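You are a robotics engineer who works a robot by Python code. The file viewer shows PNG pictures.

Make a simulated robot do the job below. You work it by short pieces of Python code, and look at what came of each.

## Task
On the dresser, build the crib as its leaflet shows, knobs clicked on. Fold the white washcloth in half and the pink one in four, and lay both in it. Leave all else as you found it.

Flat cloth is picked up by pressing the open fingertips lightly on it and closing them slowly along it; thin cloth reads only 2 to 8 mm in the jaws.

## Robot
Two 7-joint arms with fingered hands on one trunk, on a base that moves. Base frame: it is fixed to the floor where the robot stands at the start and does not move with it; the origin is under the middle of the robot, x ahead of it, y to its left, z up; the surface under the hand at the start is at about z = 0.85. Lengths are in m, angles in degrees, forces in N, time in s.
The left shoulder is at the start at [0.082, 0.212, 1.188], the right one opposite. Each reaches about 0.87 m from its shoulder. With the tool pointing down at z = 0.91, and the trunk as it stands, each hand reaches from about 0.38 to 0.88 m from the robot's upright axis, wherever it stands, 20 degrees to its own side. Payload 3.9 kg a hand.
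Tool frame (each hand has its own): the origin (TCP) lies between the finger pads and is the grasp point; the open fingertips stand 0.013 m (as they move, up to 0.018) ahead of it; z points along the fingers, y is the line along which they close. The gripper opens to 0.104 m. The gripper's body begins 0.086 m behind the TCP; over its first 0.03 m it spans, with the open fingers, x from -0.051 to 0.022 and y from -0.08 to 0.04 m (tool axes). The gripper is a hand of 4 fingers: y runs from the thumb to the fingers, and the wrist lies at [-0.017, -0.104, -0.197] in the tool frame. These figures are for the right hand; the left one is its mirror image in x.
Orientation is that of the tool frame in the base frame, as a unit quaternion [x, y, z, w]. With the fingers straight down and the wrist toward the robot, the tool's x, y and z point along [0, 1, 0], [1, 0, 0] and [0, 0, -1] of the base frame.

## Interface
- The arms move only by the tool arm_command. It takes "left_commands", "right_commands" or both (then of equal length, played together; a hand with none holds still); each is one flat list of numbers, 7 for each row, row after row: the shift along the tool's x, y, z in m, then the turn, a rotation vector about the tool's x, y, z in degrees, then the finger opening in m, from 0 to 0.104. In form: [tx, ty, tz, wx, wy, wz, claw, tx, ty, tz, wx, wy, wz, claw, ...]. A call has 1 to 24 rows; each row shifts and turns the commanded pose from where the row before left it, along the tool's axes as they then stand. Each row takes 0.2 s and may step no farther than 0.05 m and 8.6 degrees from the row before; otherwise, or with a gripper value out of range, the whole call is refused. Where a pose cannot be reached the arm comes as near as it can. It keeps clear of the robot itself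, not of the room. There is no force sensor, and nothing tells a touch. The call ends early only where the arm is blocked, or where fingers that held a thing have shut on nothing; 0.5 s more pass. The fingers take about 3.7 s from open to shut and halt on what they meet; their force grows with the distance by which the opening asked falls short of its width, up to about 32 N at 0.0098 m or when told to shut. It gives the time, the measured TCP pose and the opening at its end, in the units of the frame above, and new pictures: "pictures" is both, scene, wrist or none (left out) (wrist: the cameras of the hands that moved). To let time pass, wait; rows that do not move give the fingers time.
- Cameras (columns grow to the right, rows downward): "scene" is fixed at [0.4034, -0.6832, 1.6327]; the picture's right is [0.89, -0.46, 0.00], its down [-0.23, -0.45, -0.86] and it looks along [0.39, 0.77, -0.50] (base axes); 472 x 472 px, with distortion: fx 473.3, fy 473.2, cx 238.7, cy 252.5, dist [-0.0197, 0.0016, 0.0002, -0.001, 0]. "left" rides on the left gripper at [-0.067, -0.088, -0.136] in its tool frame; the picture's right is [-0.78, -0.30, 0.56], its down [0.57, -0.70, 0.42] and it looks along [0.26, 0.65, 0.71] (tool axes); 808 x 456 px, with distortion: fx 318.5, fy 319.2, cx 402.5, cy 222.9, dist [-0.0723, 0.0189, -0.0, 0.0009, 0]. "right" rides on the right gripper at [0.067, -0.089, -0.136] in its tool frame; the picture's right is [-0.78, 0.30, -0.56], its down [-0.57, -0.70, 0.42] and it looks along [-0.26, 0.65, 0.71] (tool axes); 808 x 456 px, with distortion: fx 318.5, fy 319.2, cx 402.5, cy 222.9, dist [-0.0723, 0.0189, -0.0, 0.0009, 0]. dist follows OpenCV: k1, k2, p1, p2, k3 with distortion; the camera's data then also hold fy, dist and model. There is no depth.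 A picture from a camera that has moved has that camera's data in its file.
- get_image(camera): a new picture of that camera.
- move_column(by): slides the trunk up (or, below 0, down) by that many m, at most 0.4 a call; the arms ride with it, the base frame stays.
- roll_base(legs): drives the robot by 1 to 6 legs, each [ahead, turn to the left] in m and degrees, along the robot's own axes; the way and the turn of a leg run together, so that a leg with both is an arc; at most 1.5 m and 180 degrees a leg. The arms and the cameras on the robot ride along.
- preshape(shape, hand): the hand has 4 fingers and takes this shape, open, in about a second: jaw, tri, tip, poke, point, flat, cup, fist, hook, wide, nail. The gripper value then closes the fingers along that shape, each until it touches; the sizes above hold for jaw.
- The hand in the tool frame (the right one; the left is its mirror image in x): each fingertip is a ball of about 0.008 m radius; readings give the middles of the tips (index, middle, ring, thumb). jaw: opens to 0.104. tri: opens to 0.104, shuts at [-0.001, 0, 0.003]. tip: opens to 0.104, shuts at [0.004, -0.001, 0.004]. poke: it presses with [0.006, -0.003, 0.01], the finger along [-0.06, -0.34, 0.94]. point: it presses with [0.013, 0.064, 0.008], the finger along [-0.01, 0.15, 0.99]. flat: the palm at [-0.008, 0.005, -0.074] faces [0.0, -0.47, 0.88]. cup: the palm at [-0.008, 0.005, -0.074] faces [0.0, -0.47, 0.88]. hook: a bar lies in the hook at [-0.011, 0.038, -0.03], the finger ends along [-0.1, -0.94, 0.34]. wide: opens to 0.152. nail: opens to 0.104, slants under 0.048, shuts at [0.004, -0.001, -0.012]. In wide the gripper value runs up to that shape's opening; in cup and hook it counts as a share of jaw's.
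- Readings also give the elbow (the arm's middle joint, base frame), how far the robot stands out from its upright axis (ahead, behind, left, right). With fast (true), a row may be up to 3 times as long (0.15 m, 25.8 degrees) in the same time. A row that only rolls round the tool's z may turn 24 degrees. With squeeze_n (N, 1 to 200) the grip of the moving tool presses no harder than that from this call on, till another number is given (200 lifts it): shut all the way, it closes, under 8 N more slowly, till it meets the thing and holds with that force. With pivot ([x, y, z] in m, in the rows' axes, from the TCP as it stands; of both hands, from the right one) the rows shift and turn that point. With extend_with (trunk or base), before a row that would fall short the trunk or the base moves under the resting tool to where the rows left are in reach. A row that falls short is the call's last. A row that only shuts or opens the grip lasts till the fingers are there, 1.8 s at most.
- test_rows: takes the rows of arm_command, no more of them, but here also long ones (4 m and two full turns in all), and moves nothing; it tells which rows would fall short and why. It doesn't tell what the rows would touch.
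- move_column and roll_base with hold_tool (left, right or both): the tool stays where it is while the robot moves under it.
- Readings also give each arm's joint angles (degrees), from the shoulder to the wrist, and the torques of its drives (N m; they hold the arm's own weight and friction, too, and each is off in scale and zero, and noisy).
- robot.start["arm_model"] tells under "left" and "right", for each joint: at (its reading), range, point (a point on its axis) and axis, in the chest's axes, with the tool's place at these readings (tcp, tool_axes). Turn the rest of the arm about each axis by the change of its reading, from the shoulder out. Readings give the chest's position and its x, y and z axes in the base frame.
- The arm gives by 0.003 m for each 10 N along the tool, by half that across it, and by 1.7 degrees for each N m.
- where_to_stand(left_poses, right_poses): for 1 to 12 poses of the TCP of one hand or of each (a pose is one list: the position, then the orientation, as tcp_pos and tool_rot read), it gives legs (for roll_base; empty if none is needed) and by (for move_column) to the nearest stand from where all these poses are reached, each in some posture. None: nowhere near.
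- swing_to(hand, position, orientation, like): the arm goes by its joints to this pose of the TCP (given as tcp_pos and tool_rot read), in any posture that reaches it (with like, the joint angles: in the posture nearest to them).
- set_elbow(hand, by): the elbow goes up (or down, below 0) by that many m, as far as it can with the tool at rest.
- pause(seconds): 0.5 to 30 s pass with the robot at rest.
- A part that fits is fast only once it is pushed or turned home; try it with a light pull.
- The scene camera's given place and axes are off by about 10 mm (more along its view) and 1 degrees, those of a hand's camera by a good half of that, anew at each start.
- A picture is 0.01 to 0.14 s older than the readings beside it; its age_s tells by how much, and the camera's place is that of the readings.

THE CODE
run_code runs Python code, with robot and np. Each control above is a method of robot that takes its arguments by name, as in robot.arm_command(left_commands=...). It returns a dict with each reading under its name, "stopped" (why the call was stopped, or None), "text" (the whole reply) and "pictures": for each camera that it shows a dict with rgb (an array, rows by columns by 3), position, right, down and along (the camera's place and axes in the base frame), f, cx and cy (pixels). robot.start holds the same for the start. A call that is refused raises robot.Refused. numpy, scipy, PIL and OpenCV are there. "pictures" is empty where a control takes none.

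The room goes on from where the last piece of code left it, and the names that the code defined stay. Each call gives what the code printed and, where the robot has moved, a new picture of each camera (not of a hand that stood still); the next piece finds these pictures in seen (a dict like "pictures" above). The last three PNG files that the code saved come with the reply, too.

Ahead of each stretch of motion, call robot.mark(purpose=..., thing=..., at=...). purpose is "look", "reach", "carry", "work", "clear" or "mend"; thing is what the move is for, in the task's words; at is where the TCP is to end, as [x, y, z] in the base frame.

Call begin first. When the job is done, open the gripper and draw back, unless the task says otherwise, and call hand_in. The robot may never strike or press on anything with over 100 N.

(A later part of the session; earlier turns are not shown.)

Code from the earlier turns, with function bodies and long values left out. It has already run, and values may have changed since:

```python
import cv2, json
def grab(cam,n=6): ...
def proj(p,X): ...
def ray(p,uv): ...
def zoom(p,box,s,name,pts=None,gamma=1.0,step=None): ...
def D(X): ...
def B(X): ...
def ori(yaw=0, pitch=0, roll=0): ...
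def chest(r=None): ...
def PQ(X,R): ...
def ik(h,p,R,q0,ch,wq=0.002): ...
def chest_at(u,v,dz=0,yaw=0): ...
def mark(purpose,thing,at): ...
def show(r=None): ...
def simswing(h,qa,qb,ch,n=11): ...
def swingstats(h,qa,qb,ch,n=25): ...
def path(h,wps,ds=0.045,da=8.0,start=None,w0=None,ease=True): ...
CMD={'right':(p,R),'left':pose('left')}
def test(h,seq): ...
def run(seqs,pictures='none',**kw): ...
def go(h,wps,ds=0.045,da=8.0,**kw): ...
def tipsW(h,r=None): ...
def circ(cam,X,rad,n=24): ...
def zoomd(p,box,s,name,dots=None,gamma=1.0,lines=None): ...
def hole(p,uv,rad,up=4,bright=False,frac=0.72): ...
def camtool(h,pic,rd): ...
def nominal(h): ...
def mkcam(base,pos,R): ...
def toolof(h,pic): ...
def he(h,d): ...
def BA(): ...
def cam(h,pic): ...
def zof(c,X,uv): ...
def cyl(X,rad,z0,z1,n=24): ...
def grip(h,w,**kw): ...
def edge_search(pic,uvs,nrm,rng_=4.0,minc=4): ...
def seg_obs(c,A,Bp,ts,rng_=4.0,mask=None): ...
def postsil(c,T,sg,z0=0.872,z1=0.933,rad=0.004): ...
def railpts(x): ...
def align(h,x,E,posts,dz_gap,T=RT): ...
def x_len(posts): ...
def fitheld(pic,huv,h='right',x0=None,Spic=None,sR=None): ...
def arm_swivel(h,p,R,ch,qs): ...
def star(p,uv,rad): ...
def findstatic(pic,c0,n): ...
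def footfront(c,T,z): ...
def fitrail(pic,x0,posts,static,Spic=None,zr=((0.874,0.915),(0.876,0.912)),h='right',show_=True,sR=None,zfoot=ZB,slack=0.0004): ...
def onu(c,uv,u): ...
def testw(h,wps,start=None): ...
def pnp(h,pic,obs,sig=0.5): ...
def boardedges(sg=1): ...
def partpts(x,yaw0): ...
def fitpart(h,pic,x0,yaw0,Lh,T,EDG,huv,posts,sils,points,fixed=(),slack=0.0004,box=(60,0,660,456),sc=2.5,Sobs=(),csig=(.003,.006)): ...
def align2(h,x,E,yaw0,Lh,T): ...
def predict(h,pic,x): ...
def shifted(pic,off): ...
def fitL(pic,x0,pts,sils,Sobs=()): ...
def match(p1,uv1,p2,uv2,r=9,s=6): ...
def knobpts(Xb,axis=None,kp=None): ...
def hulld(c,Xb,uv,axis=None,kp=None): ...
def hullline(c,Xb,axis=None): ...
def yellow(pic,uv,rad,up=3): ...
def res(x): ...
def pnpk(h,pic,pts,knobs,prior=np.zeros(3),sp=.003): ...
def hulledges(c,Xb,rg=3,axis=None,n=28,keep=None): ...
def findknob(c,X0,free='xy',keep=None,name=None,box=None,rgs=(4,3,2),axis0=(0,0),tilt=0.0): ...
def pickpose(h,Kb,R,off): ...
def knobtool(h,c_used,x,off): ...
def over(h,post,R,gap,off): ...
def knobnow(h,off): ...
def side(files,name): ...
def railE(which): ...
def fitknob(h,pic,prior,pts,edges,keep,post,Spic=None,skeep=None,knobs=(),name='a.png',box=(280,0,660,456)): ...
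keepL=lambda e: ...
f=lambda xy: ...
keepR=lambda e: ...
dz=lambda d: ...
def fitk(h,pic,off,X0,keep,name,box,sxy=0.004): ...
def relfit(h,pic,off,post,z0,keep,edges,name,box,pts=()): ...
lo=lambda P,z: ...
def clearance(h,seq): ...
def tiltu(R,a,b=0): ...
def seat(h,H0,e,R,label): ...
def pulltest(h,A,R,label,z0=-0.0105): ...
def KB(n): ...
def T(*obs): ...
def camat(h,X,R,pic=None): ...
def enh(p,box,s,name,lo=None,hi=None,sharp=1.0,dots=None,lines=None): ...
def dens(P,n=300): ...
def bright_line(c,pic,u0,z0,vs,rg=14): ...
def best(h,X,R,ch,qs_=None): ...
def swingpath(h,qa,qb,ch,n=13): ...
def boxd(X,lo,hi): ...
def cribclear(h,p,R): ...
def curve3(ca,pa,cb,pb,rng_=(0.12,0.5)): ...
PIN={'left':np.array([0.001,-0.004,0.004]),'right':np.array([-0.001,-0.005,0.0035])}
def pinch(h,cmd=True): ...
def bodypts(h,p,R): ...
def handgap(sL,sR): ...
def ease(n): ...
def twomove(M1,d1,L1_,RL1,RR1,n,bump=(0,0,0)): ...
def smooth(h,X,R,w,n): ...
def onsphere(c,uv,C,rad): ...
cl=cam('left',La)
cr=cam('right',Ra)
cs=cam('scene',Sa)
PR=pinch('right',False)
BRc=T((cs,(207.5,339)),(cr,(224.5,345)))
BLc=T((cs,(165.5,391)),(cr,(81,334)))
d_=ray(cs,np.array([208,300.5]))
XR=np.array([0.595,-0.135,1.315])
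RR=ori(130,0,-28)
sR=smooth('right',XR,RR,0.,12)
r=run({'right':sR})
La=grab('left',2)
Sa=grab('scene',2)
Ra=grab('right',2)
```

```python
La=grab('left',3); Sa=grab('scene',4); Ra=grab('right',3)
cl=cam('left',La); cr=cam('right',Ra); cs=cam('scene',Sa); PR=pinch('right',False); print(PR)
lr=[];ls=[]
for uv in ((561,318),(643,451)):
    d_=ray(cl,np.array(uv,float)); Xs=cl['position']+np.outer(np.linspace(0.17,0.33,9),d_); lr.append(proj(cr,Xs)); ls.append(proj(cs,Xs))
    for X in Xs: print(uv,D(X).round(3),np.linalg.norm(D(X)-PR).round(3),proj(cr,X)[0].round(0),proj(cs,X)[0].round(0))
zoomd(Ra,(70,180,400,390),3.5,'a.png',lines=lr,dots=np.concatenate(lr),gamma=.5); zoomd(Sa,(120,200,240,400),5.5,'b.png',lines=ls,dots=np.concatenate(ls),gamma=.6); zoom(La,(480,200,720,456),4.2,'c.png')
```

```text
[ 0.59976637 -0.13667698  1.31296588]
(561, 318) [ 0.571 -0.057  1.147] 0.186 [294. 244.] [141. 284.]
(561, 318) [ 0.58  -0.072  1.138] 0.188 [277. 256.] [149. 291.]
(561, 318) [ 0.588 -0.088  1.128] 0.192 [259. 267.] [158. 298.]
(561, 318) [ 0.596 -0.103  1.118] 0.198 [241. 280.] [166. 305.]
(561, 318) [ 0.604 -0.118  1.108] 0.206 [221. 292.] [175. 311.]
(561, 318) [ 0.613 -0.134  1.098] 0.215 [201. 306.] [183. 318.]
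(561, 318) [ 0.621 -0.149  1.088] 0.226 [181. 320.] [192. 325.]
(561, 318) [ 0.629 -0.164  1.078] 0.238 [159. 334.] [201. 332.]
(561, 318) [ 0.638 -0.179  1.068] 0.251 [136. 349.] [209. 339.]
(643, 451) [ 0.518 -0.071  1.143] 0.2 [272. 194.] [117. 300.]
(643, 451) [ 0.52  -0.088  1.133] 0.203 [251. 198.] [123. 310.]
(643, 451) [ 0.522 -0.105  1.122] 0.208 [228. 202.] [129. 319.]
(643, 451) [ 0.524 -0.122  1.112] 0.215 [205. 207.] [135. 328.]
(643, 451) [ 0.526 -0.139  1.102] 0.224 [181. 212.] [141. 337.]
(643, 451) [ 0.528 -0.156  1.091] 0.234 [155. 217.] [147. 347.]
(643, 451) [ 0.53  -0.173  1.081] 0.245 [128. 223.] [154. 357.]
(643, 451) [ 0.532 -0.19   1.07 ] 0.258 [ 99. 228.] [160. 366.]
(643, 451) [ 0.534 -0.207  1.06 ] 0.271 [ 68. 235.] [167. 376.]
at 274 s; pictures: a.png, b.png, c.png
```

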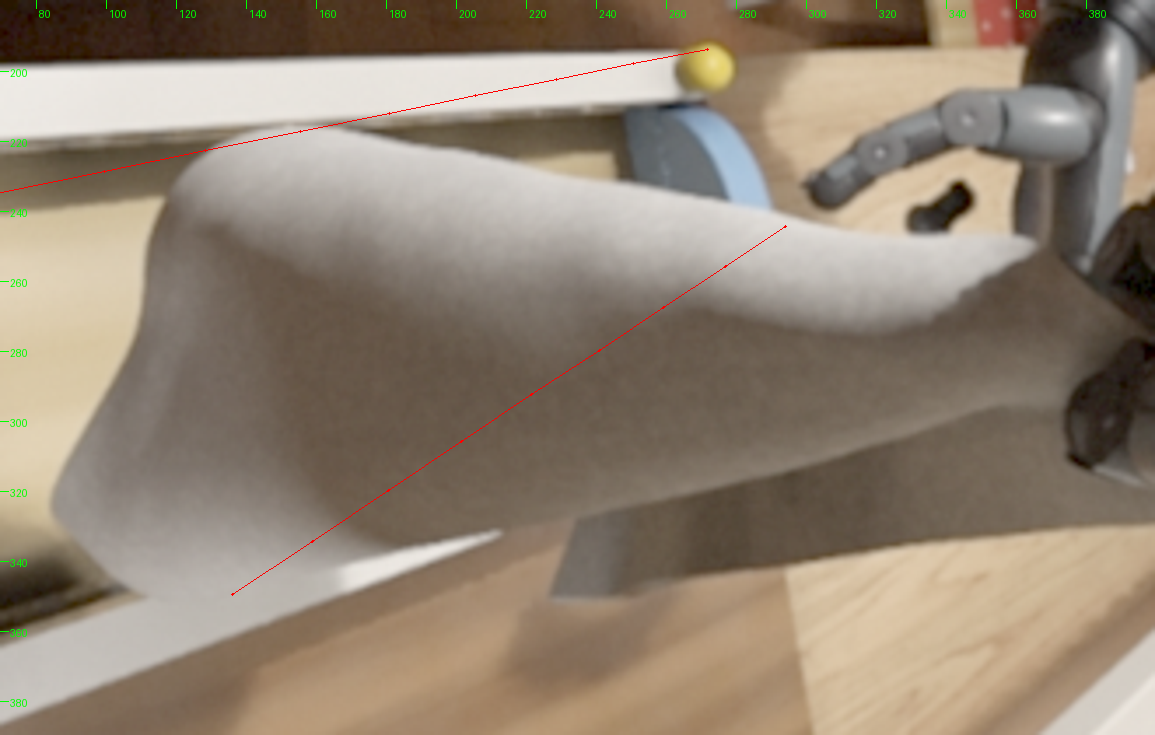

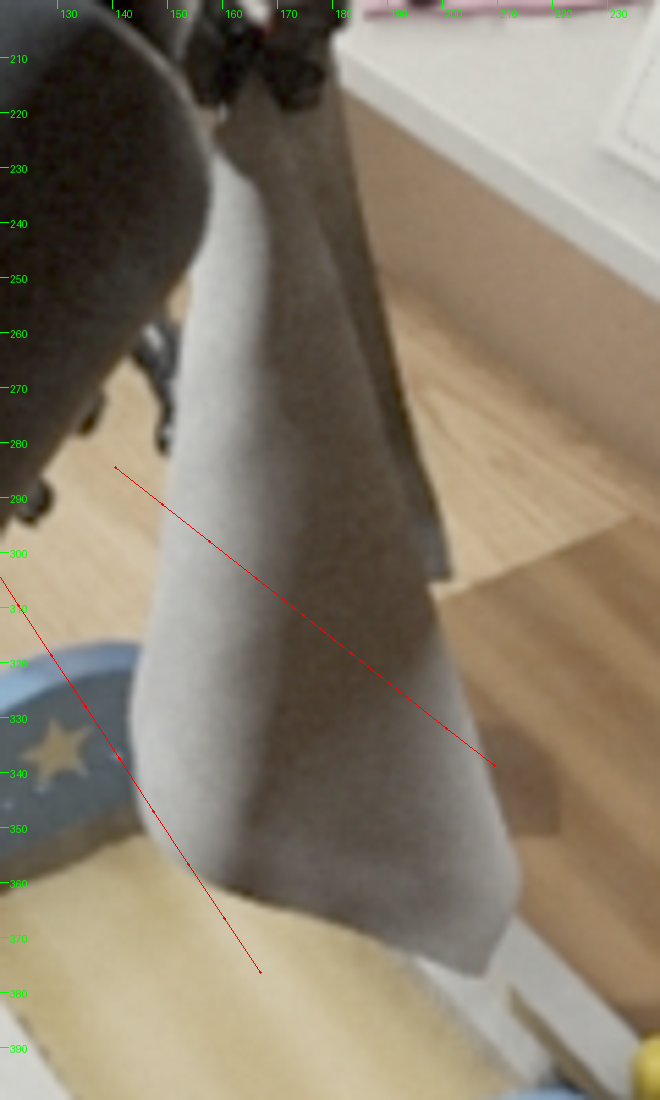

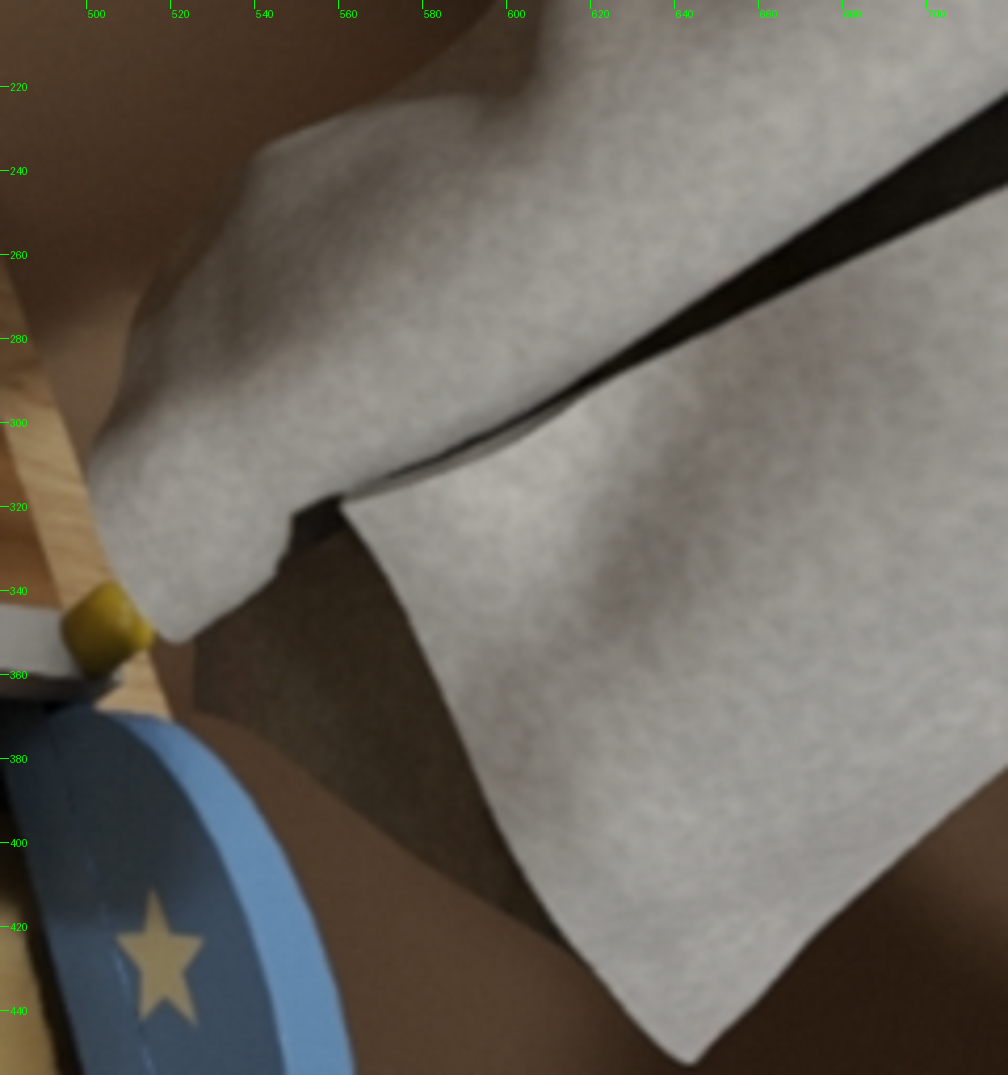

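```python
for yaw,roll,XR in ((55,-62,[0.61,-0.14,1.315]),(70,-65,[0.62,-0.14,1.315]),(40,-60,[0.62,-0.15,1.315]),(60,-70,[0.63,-0.15,1.315])):
    sR=smooth('right',np.array(XR),ori(yaw,0,roll),0.,12); print(yaw,roll,len(sR),test('right',sR),clearance('right',sR),handgap([(CMD['left'][0],CMD['left'][1])]*len(sR),sR))
```

```text
55 -62 18 every row is in reach 0.107 0.162
70 -65 15 every row is in reach 0.111 0.17
40 -60 20 every row is in reach 0.094 0.139
60 -70 17 every row is in reach 0.097 0.168
at 274 s; pictures: scene
```

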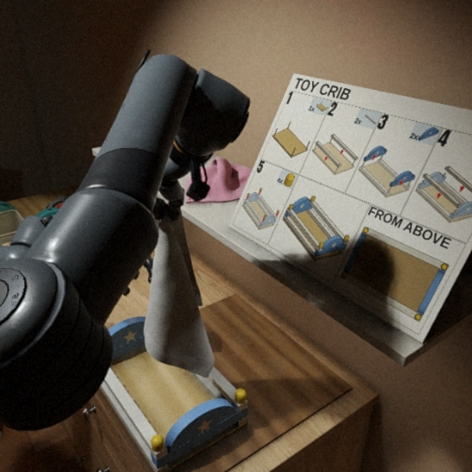

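```python
XR=np.array([0.62,-0.14,1.315]); RR=ori(70,0,-68)
sR=smooth('right',XR,RR,0.,12)
r=run({'right':sR}); print(r['right_fingertips'])
robot.pause(seconds=1.0)
La=grab('left',2); Sa=grab('scene',2); Ra=grab('right',2)
zoom(La,(380,20,808,456),2.4,'a.png',gamma=0.6); zoom(Sa,(120,190,250,410),5,'b.png',gamma=.6)
```

```text
right at [ 0.6197 -0.14    1.3152] err mm [-0.3  0.   0.2] deg [ 0.24 -0.05  0.08] w 0.0 q [56.4, 83.2, -58.8, 142.7, 14.2, -53.1, 8.5] elb [ 0.27 -0.49  1.38] t 277.7
[[0.0066, 0.0026, 0.0035], [-0.0111, 0.0003, 0.0042], [-0.03, -0.0045, -0.0647], [-0.0009, -0.009, 0.0028]]
at 279 s; pictures: scene, right, a.png, b.png
```

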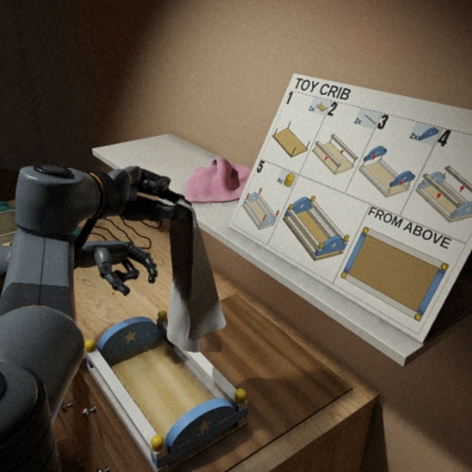

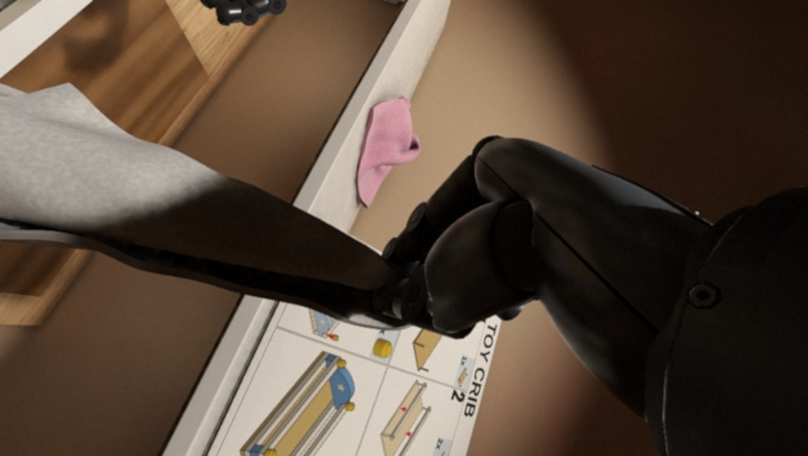

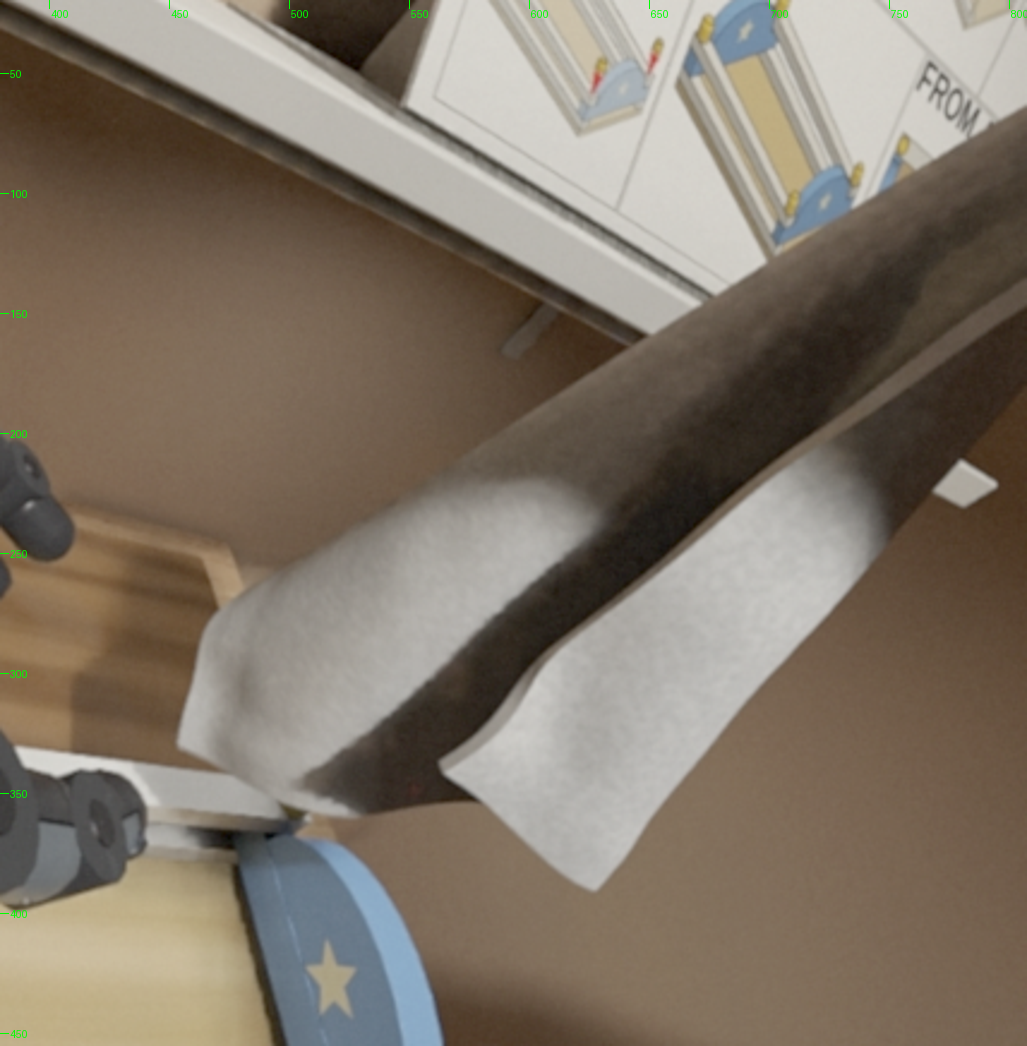

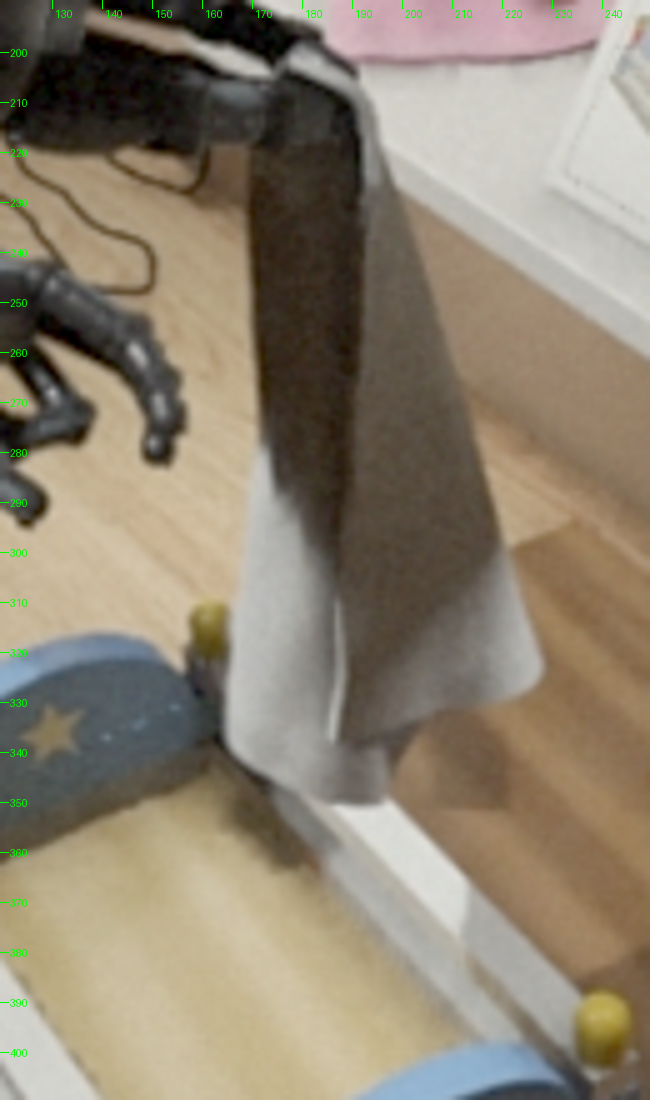

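```python
La=grab('left',2); Ra=grab('right',2); Sa=grab('scene',2)
zoom(La,(520,220,740,420),5,'a.png',gamma=0.7); zoom(Ra,(0,50,240,270),4.6,'b.png',gamma=.7)
cl=cam('left',La); cr=cam('right',Ra); cs=cam('scene',Sa); PR=pinch('right',False); print(PR)
Cn=T((cl,(562,339)),(cr,(67,82))); print(np.linalg.norm(Cn-PR),proj(cs,B(Cn)))
```

```text
[ 0.62144718 -0.14590623  1.3147928 ]
[ 0.5908 -0.1112  1.1073] [[0.2, -3.6], [-5.1, -3.4]]
0.21264904274104038 [[166.25438838 312.57892856]]
at 283 s; pictures: a.png, b.png
```

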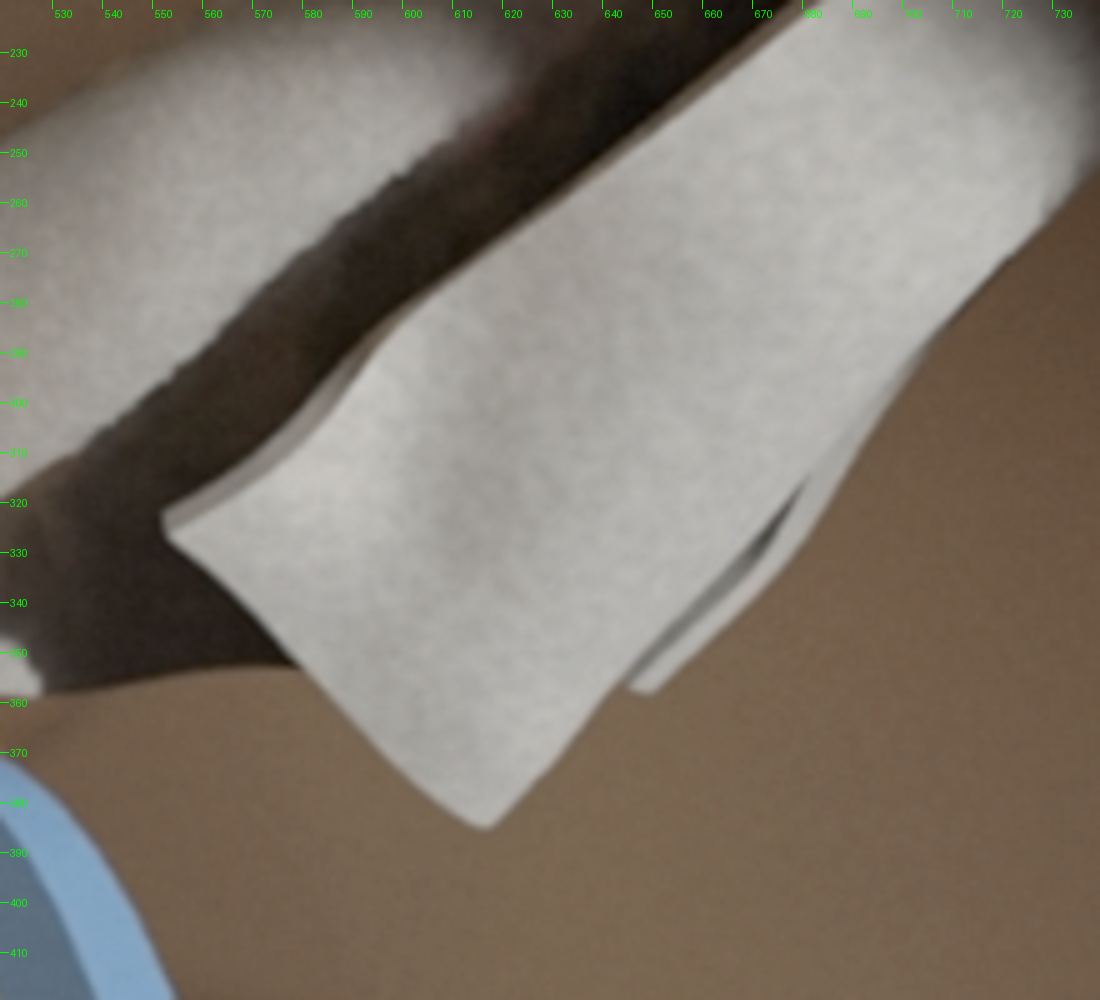

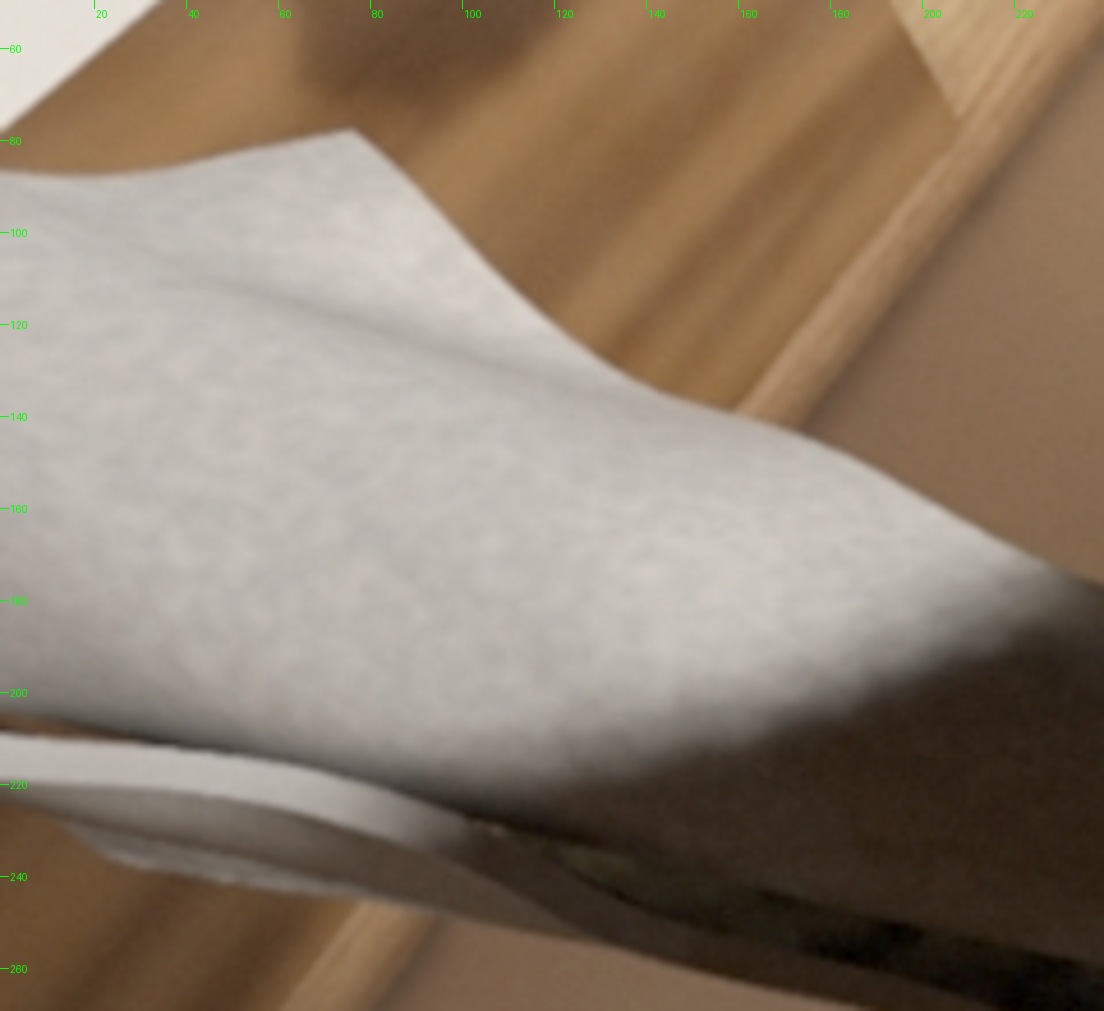

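```python
def ext(pic,box,thr,dirn):
    a=cv2.GaussianBlur(pic['rgb'].astype(np.float32),(0,0),0.8)[box[1]:box[3],box[0]:box[2]]; m=(a[...,2]>thr); ys,xs=np.nonzero(m); s_=xs*dirn[0]+ys*dirn[1]; k=s_>=s_.max()-0.7
    return np.array([xs[k].mean()+box[0],ys[k].mean()+box[1]])
A_=[];B_=[];ims=[]
for i in range(12):
    La=grab('left',1); Ra=grab('right',1); ims.append((La,Ra))
    A_.append(ext(La,(543,312,590,350),80,(-1,0.05))); B_.append(ext(Ra,(45,60,110,110),130,(0.15,-1)))
A_=np.array(A_);B_=np.array(B_); print(np.c_[A_,B_].round(1))
Cn=T((cl,A_.mean(0)),(cr,B_.mean(0))); print(np.linalg.norm(Cn-PR))
i=np.argmin(np.linalg.norm(A_-A_.mean(0),axis=1)); j=np.argmin(np.linalg.norm(B_-B_.mean(0),axis=1)); La=ims[i][0]; Ra=ims[j][1]
zoom(La,(520,220,740,420),5,'a.png',gamma=0.7); zoom(Ra,(0,50,240,270),4.6,'b.png',gamma=.7)
```

```text
[[554.  325.   75.   79. ]
 [554.  325.   74.5  79. ]
 [554.  325.   75.   80. ]
 [554.  325.   75.3  79.3]
 [554.  325.   75.   80. ]
 [554.  325.   75.   80. ]
 [554.  325.   75.   80. ]
 [554.  325.   75.   80. ]
 [554.  325.5  75.   79. ]
 [554.  325.   76.   79.5]
 [554.  325.5  76.   79.5]
 [554.  325.5  75.3  79.3]]
[ 0.5964 -0.1068  1.1076] [[-0.1, 1.5], [2.1, 1.4]]
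0.2123063368030078
at 283 s; pictures: a.png, b.png
```

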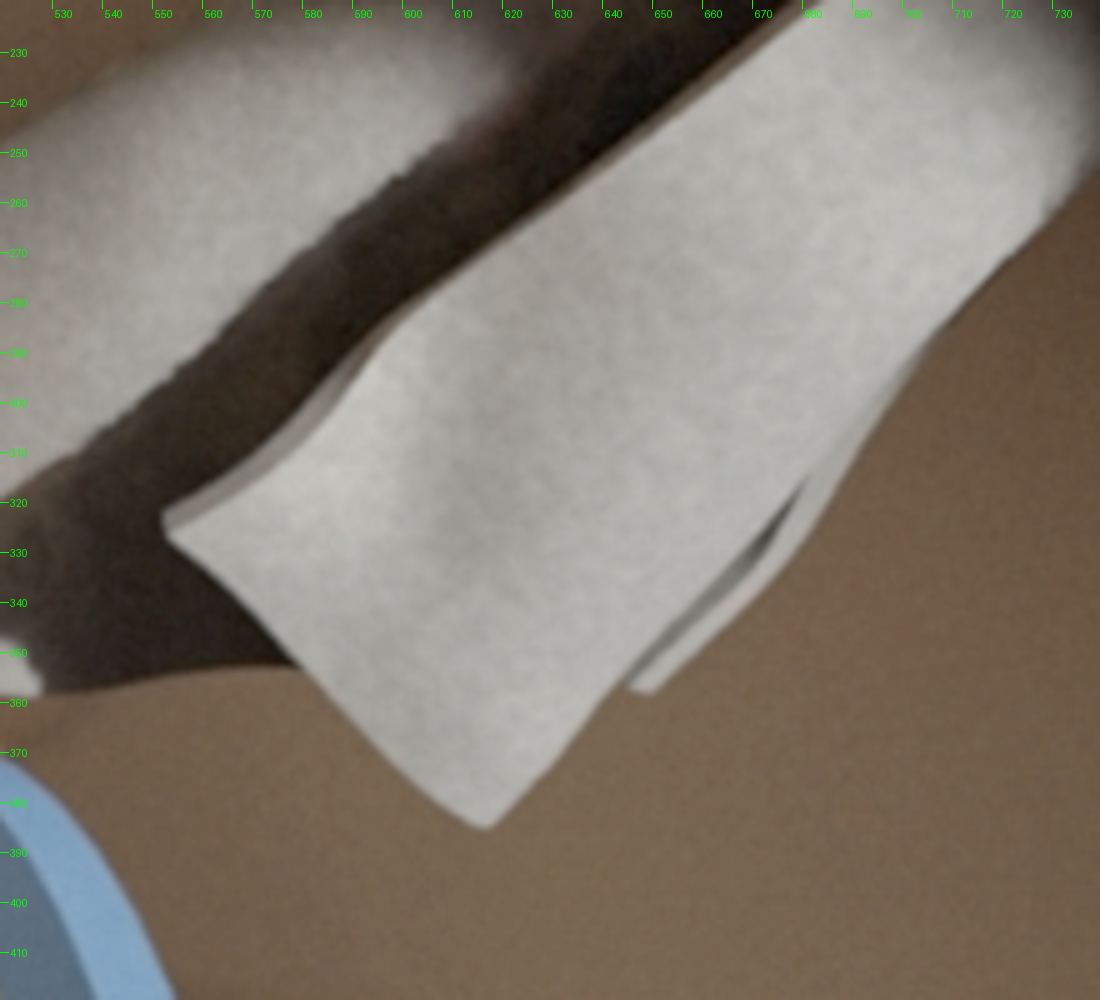

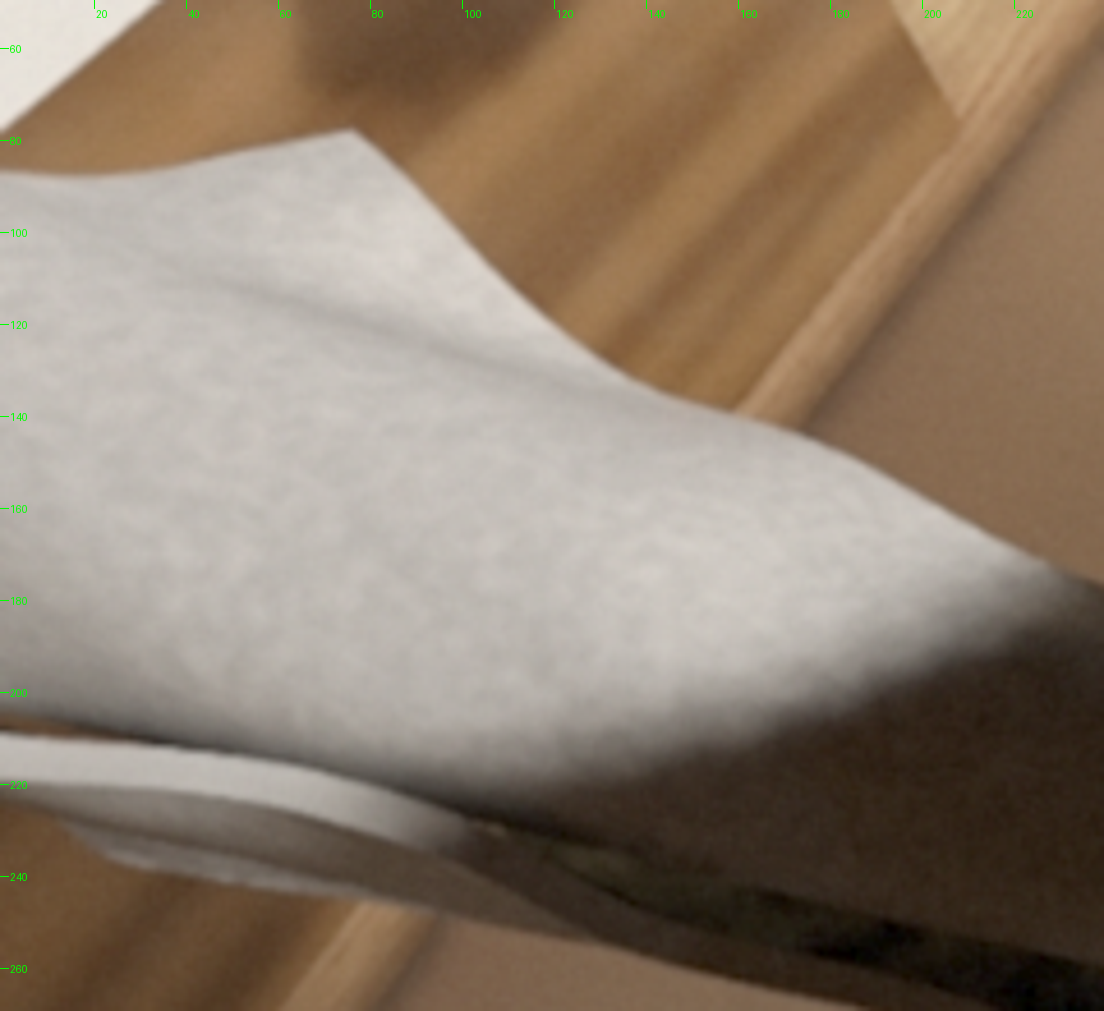

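```python
Cn=T((cl,(552.5,324.5)),(cr,(76.5,77.5)))
h_=curve3(cl,[(565,317),(578,306),(596,286),(620,266)],cr,[(76.5,77.5),(100,100),(118,118),(135,131),(165,141),(190,152),(230,174)],(0.15,0.33))
l_=curve3(cl,[(562,333),(572,344),(585,358)],cr,[(76.5,77.5),(60,80.5),(45,84),(25,87),(0,86)],(0.15,0.33))
e1=h_[1]-Cn; e1/=np.linalg.norm(e1); e2=l_[1]-Cn; e2/=np.linalg.norm(e2); print(e1.round(2),e2.round(2),e1@e2,np.cross(e1,e2).round(2))
print(T((cl,(453,331)),(cs,(194,350))))
```

```text
[ 0.5964 -0.1054  1.1076] [[-0.1, 1.9], [2.6, 1.7]]
(565, 317) [ 0.5983 -0.1091  1.1169] 0.2
(578, 306) [ 0.6007 -0.1127  1.1268] 0.1
(596, 286) [ 0.6064 -0.1177  1.142 ] 0.1
(620, 266) [ 0.6068 -0.1179  1.1615] 0.2
(562, 333) [ 0.5916 -0.1101  1.1087] 0.1
(572, 344) [ 0.5873 -0.1213  1.1043] 0.1
(585, 358) [ 0.5794 -0.1309  1.1019] 1.0
[ 0.2  -0.35  0.91] [-0.49 -0.85 -0.18] 0.03598625558479522 [ 0.84 -0.41 -0.35]
[ 0.65   -0.1109  0.9931] [[-0.3, 8.1], [2.6, -3.0]]
[ 0.64999893 -0.11094563  0.99305247]
at 283 s; pictures: none, as the robot has not moved
```

```python
RG=ori(-5,0,-66); Pp=Cn+0.022*e1+0.021*e2; GX=Pp-D(RG.apply(PIN['left'])); print(GX)
sL=path('left',[(GX-D(RG.apply([0,0,0.07])),RG,0.042),(GX-D(RG.apply([0,0,0.045])),RG,0.04)],0.025); print(test('left',sL),handgap(sL,[CMD['right']]*len(sL)),clearance('left',sL))
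mark('reach','left corner of the white washcloth',GX)
r=run({'left':sL})
La=grab('left',1); Ra=grab('right',1)
zoom(La,(340,170,580,400),4.5,'a.png',gamma=0.7); zoom(Ra,(0,0,260,240),4.2,'b.png',gamma=.7)
```

```text
[ 0.59484738 -0.12810204  1.12652396]
every row is in reach 0.1 0.04
left at [ 0.5979 -0.0865  1.1449] err mm [-0.5  0.6  0.1] deg [ 0.05  0.09 -0.06] w 0.0405 q [28.9, 41.7, -50.6, 115.9, 32.1, -26.8, 92.6] elb [0.28 0.37 1.17] t 284.2
at 284 s; pictures: scene, left, a.png, b.png
```

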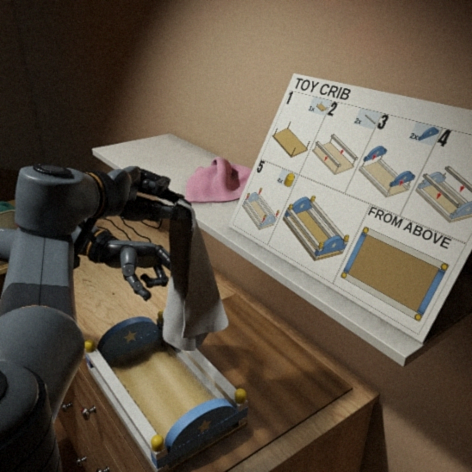

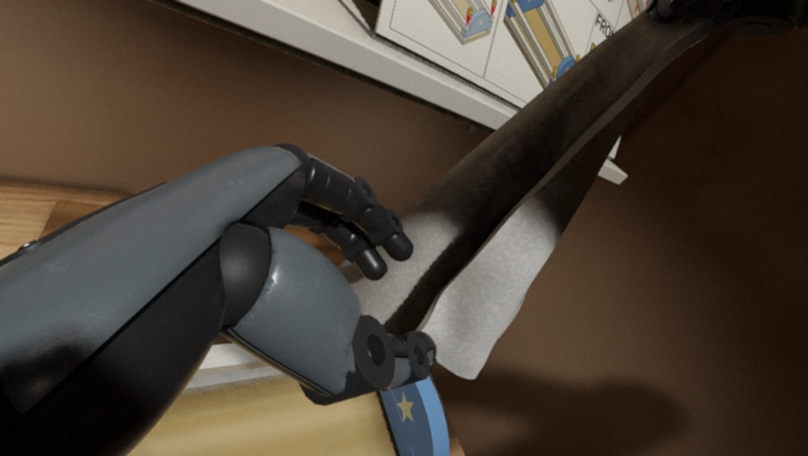

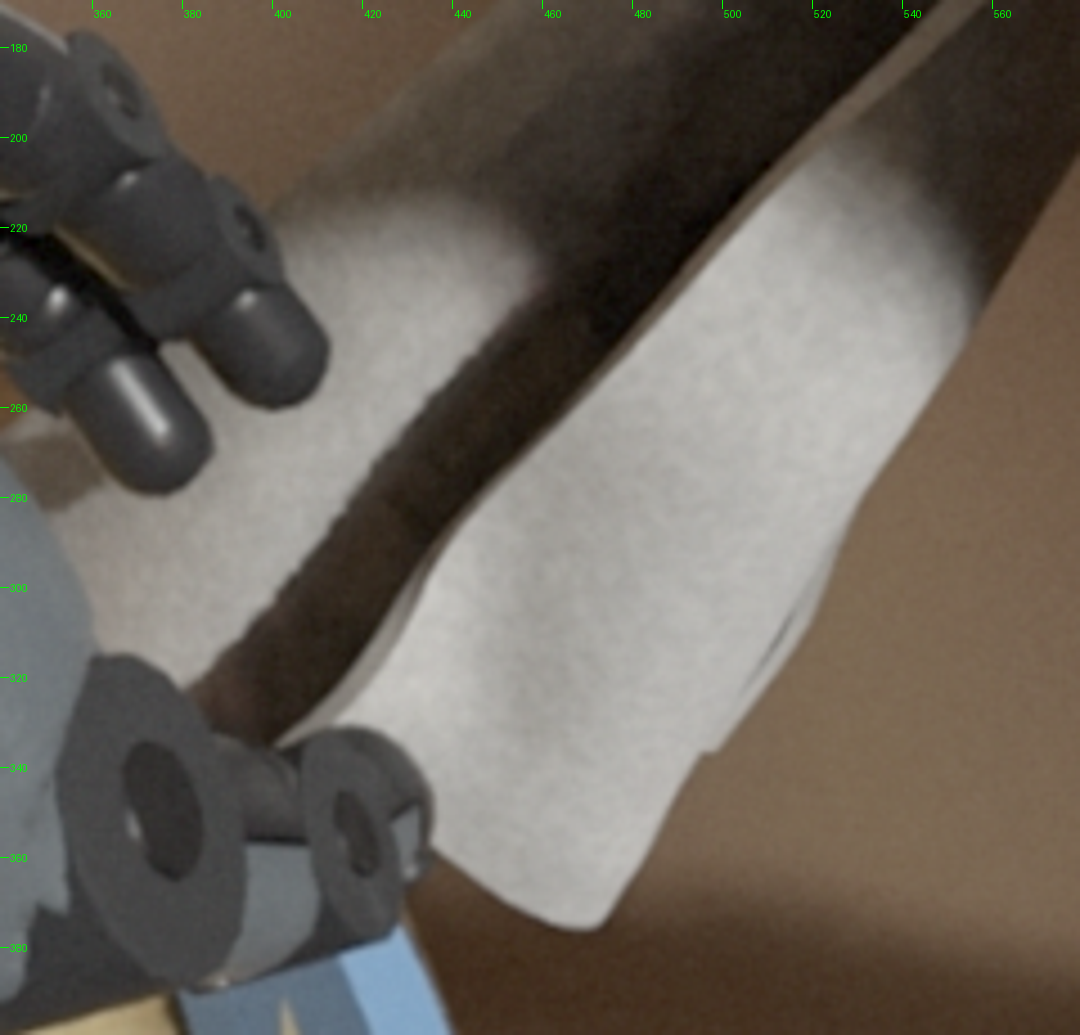

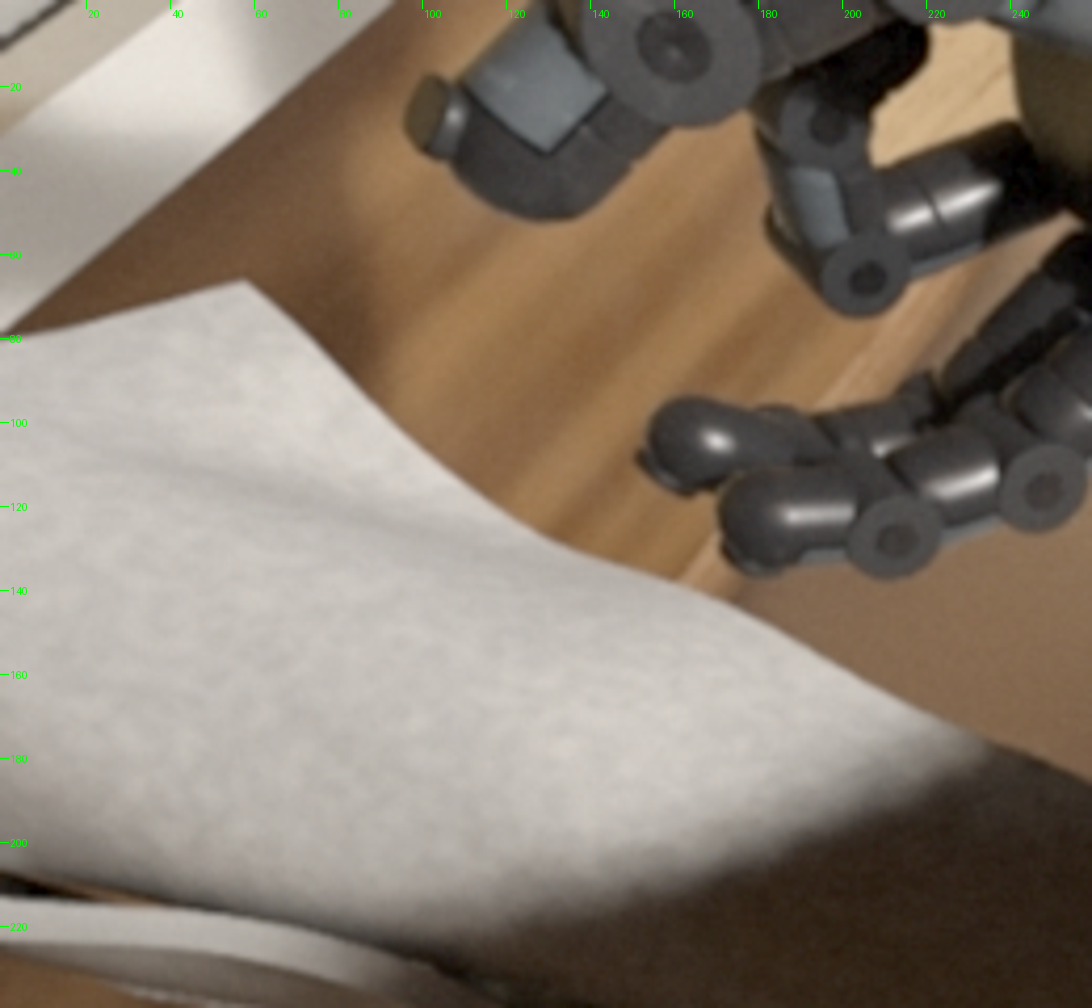

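```python
B_=[]
for i in range(16):
    Ra=grab('right',1); B_.append(ext(Ra,(35,55,100,110),130,(0.15,-1)))
B_=np.array(B_); print(B_.round(0).tolist(),B_.mean(0))
cr=cam('right',Ra); mid=(B_.max(0)+B_.min(0))/2
print(onsphere(cr,mid,PR,np.linalg.norm(Cn-PR)))
print(proj(cr,tipsW('left')).round(0))
```

```text
[[70.0, 77.0], [70.0, 77.0], [71.0, 77.0], [70.0, 77.0], [70.0, 77.0], [70.0, 77.0], [71.0, 77.0], [70.0, 77.0], [71.0, 77.0], [71.0, 77.0], [70.0, 77.0], [71.0, 77.0], [70.0, 77.0], [71.0, 78.0], [70.0, 77.0], [70.0, 77.0]] [70.50520833 77.13020833]
[array([ 0.41605164, -0.18698192,  1.35095263]), array([ 0.59250087, -0.10756512,  1.10773208])]
[[185. 125.]
 [166. 107.]
 [210.   7.]
 [122.  34.]]
at 286 s; pictures: none, as the robot has not moved
```

```python
GX=GX+np.array([-0.004,-0.002,0])
r=go('left',[(GX,RG,0.034)],0.016)
La=grab('left',1); Ra=grab('right',1)
zoom(La,(340,200,540,400),5,'a.png',gamma=0.7); zoom(Ra,(0,0,260,240),4.2,'b.png',gamma=.7)
```

```text
left at [ 0.5899 -0.1309  1.1263] err mm [-1.  -0.8 -0.2] deg [0.06 0.18 0.08] w 0.0342 q [27.3, 32.1, -52.1, 111.4, 24.5, -29.1, 92.9] elb [0.28 0.33 1.14] t 287.4
at 288 s; pictures: scene, left, a.png, b.png
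```

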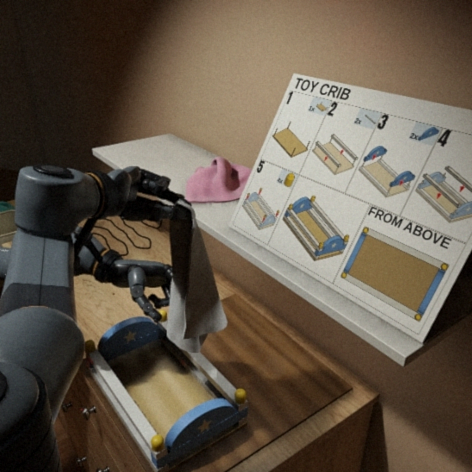

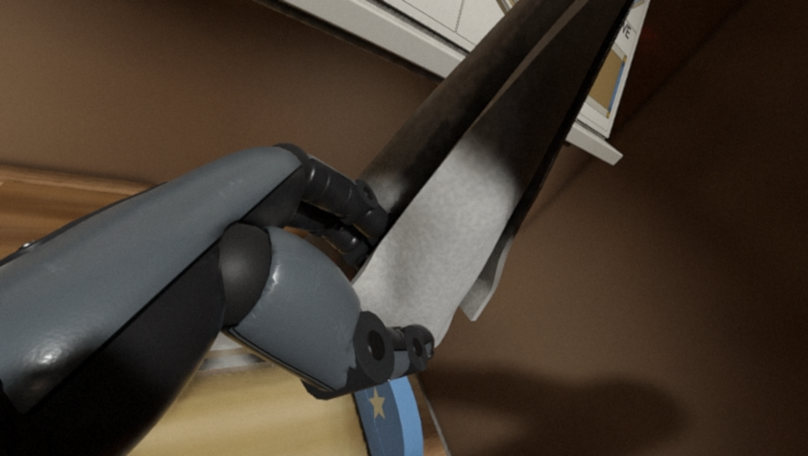

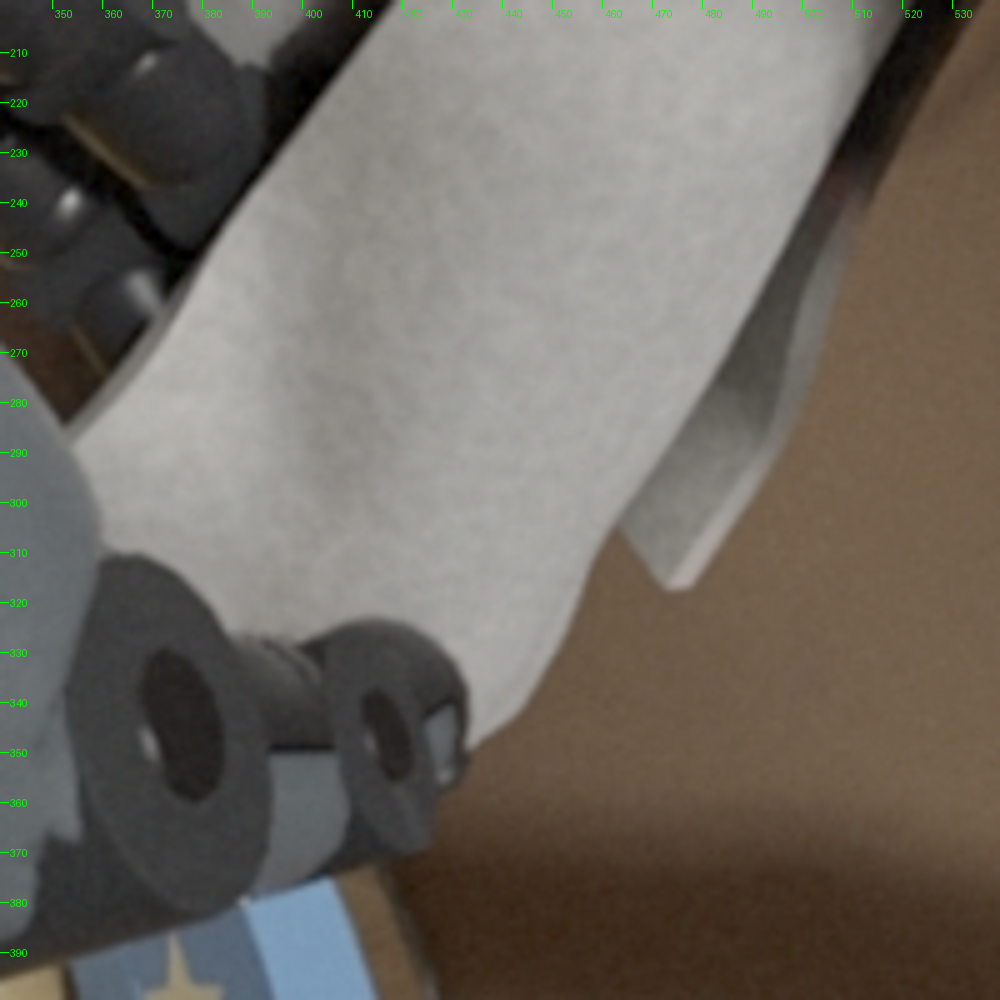

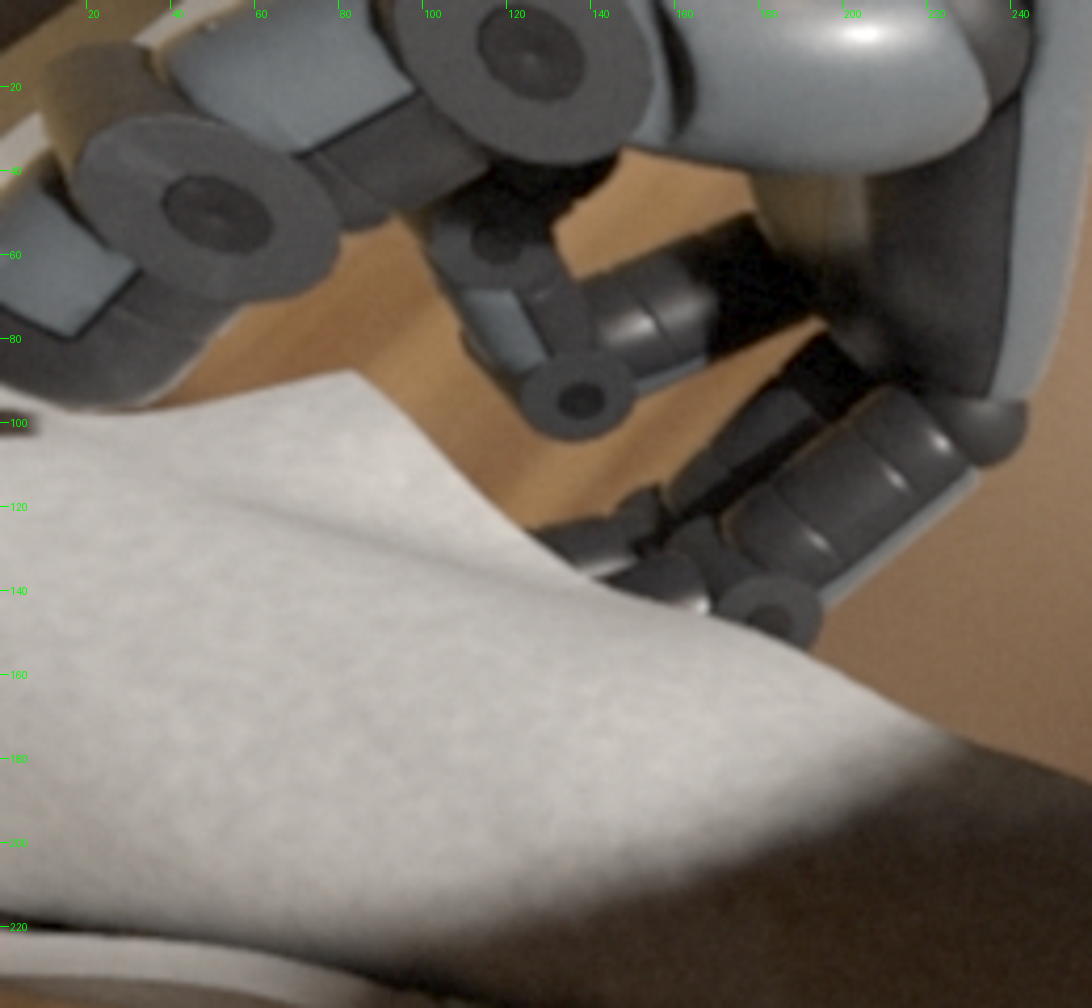

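```python
La=grab('left',1); Ra=grab('right',1); cl=cam('left',La); cr=cam('right',Ra)
uv=ext(Ra,(55,70,110,110),130,(0.15,-1)); print(uv)
Cn2=onsphere(cr,uv+[0.5,-1.5],PR,np.linalg.norm(Cn-PR))[1]; print(Cn2,proj(cl,B(Cn2)))
pl=pinch('left',False); print(pl,(pl-Cn2)@e1,(pl-Cn2)@e2,(pl-Cn2)@np.cross(e1,e2))
zoomd(La,(320,200,520,400),5,'a.png',gamma=0.7,dots=proj(cl,B(np.array([Cn2,pl]))),lines=[proj(cl,B(np.array([Cn2+0.04*e1,Cn2,Cn2+0.04*e2])))])
```

```text
[87.5 89. ]
[ 0.60268927 -0.10501446  1.10704759] [[331.74317154 298.22777913]]
[ 0.58560782 -0.13377371  1.1237697 ] 0.02192232232472944 0.029911936037795784 -0.008280822008113135
at 289 s; pictures: a.png
```

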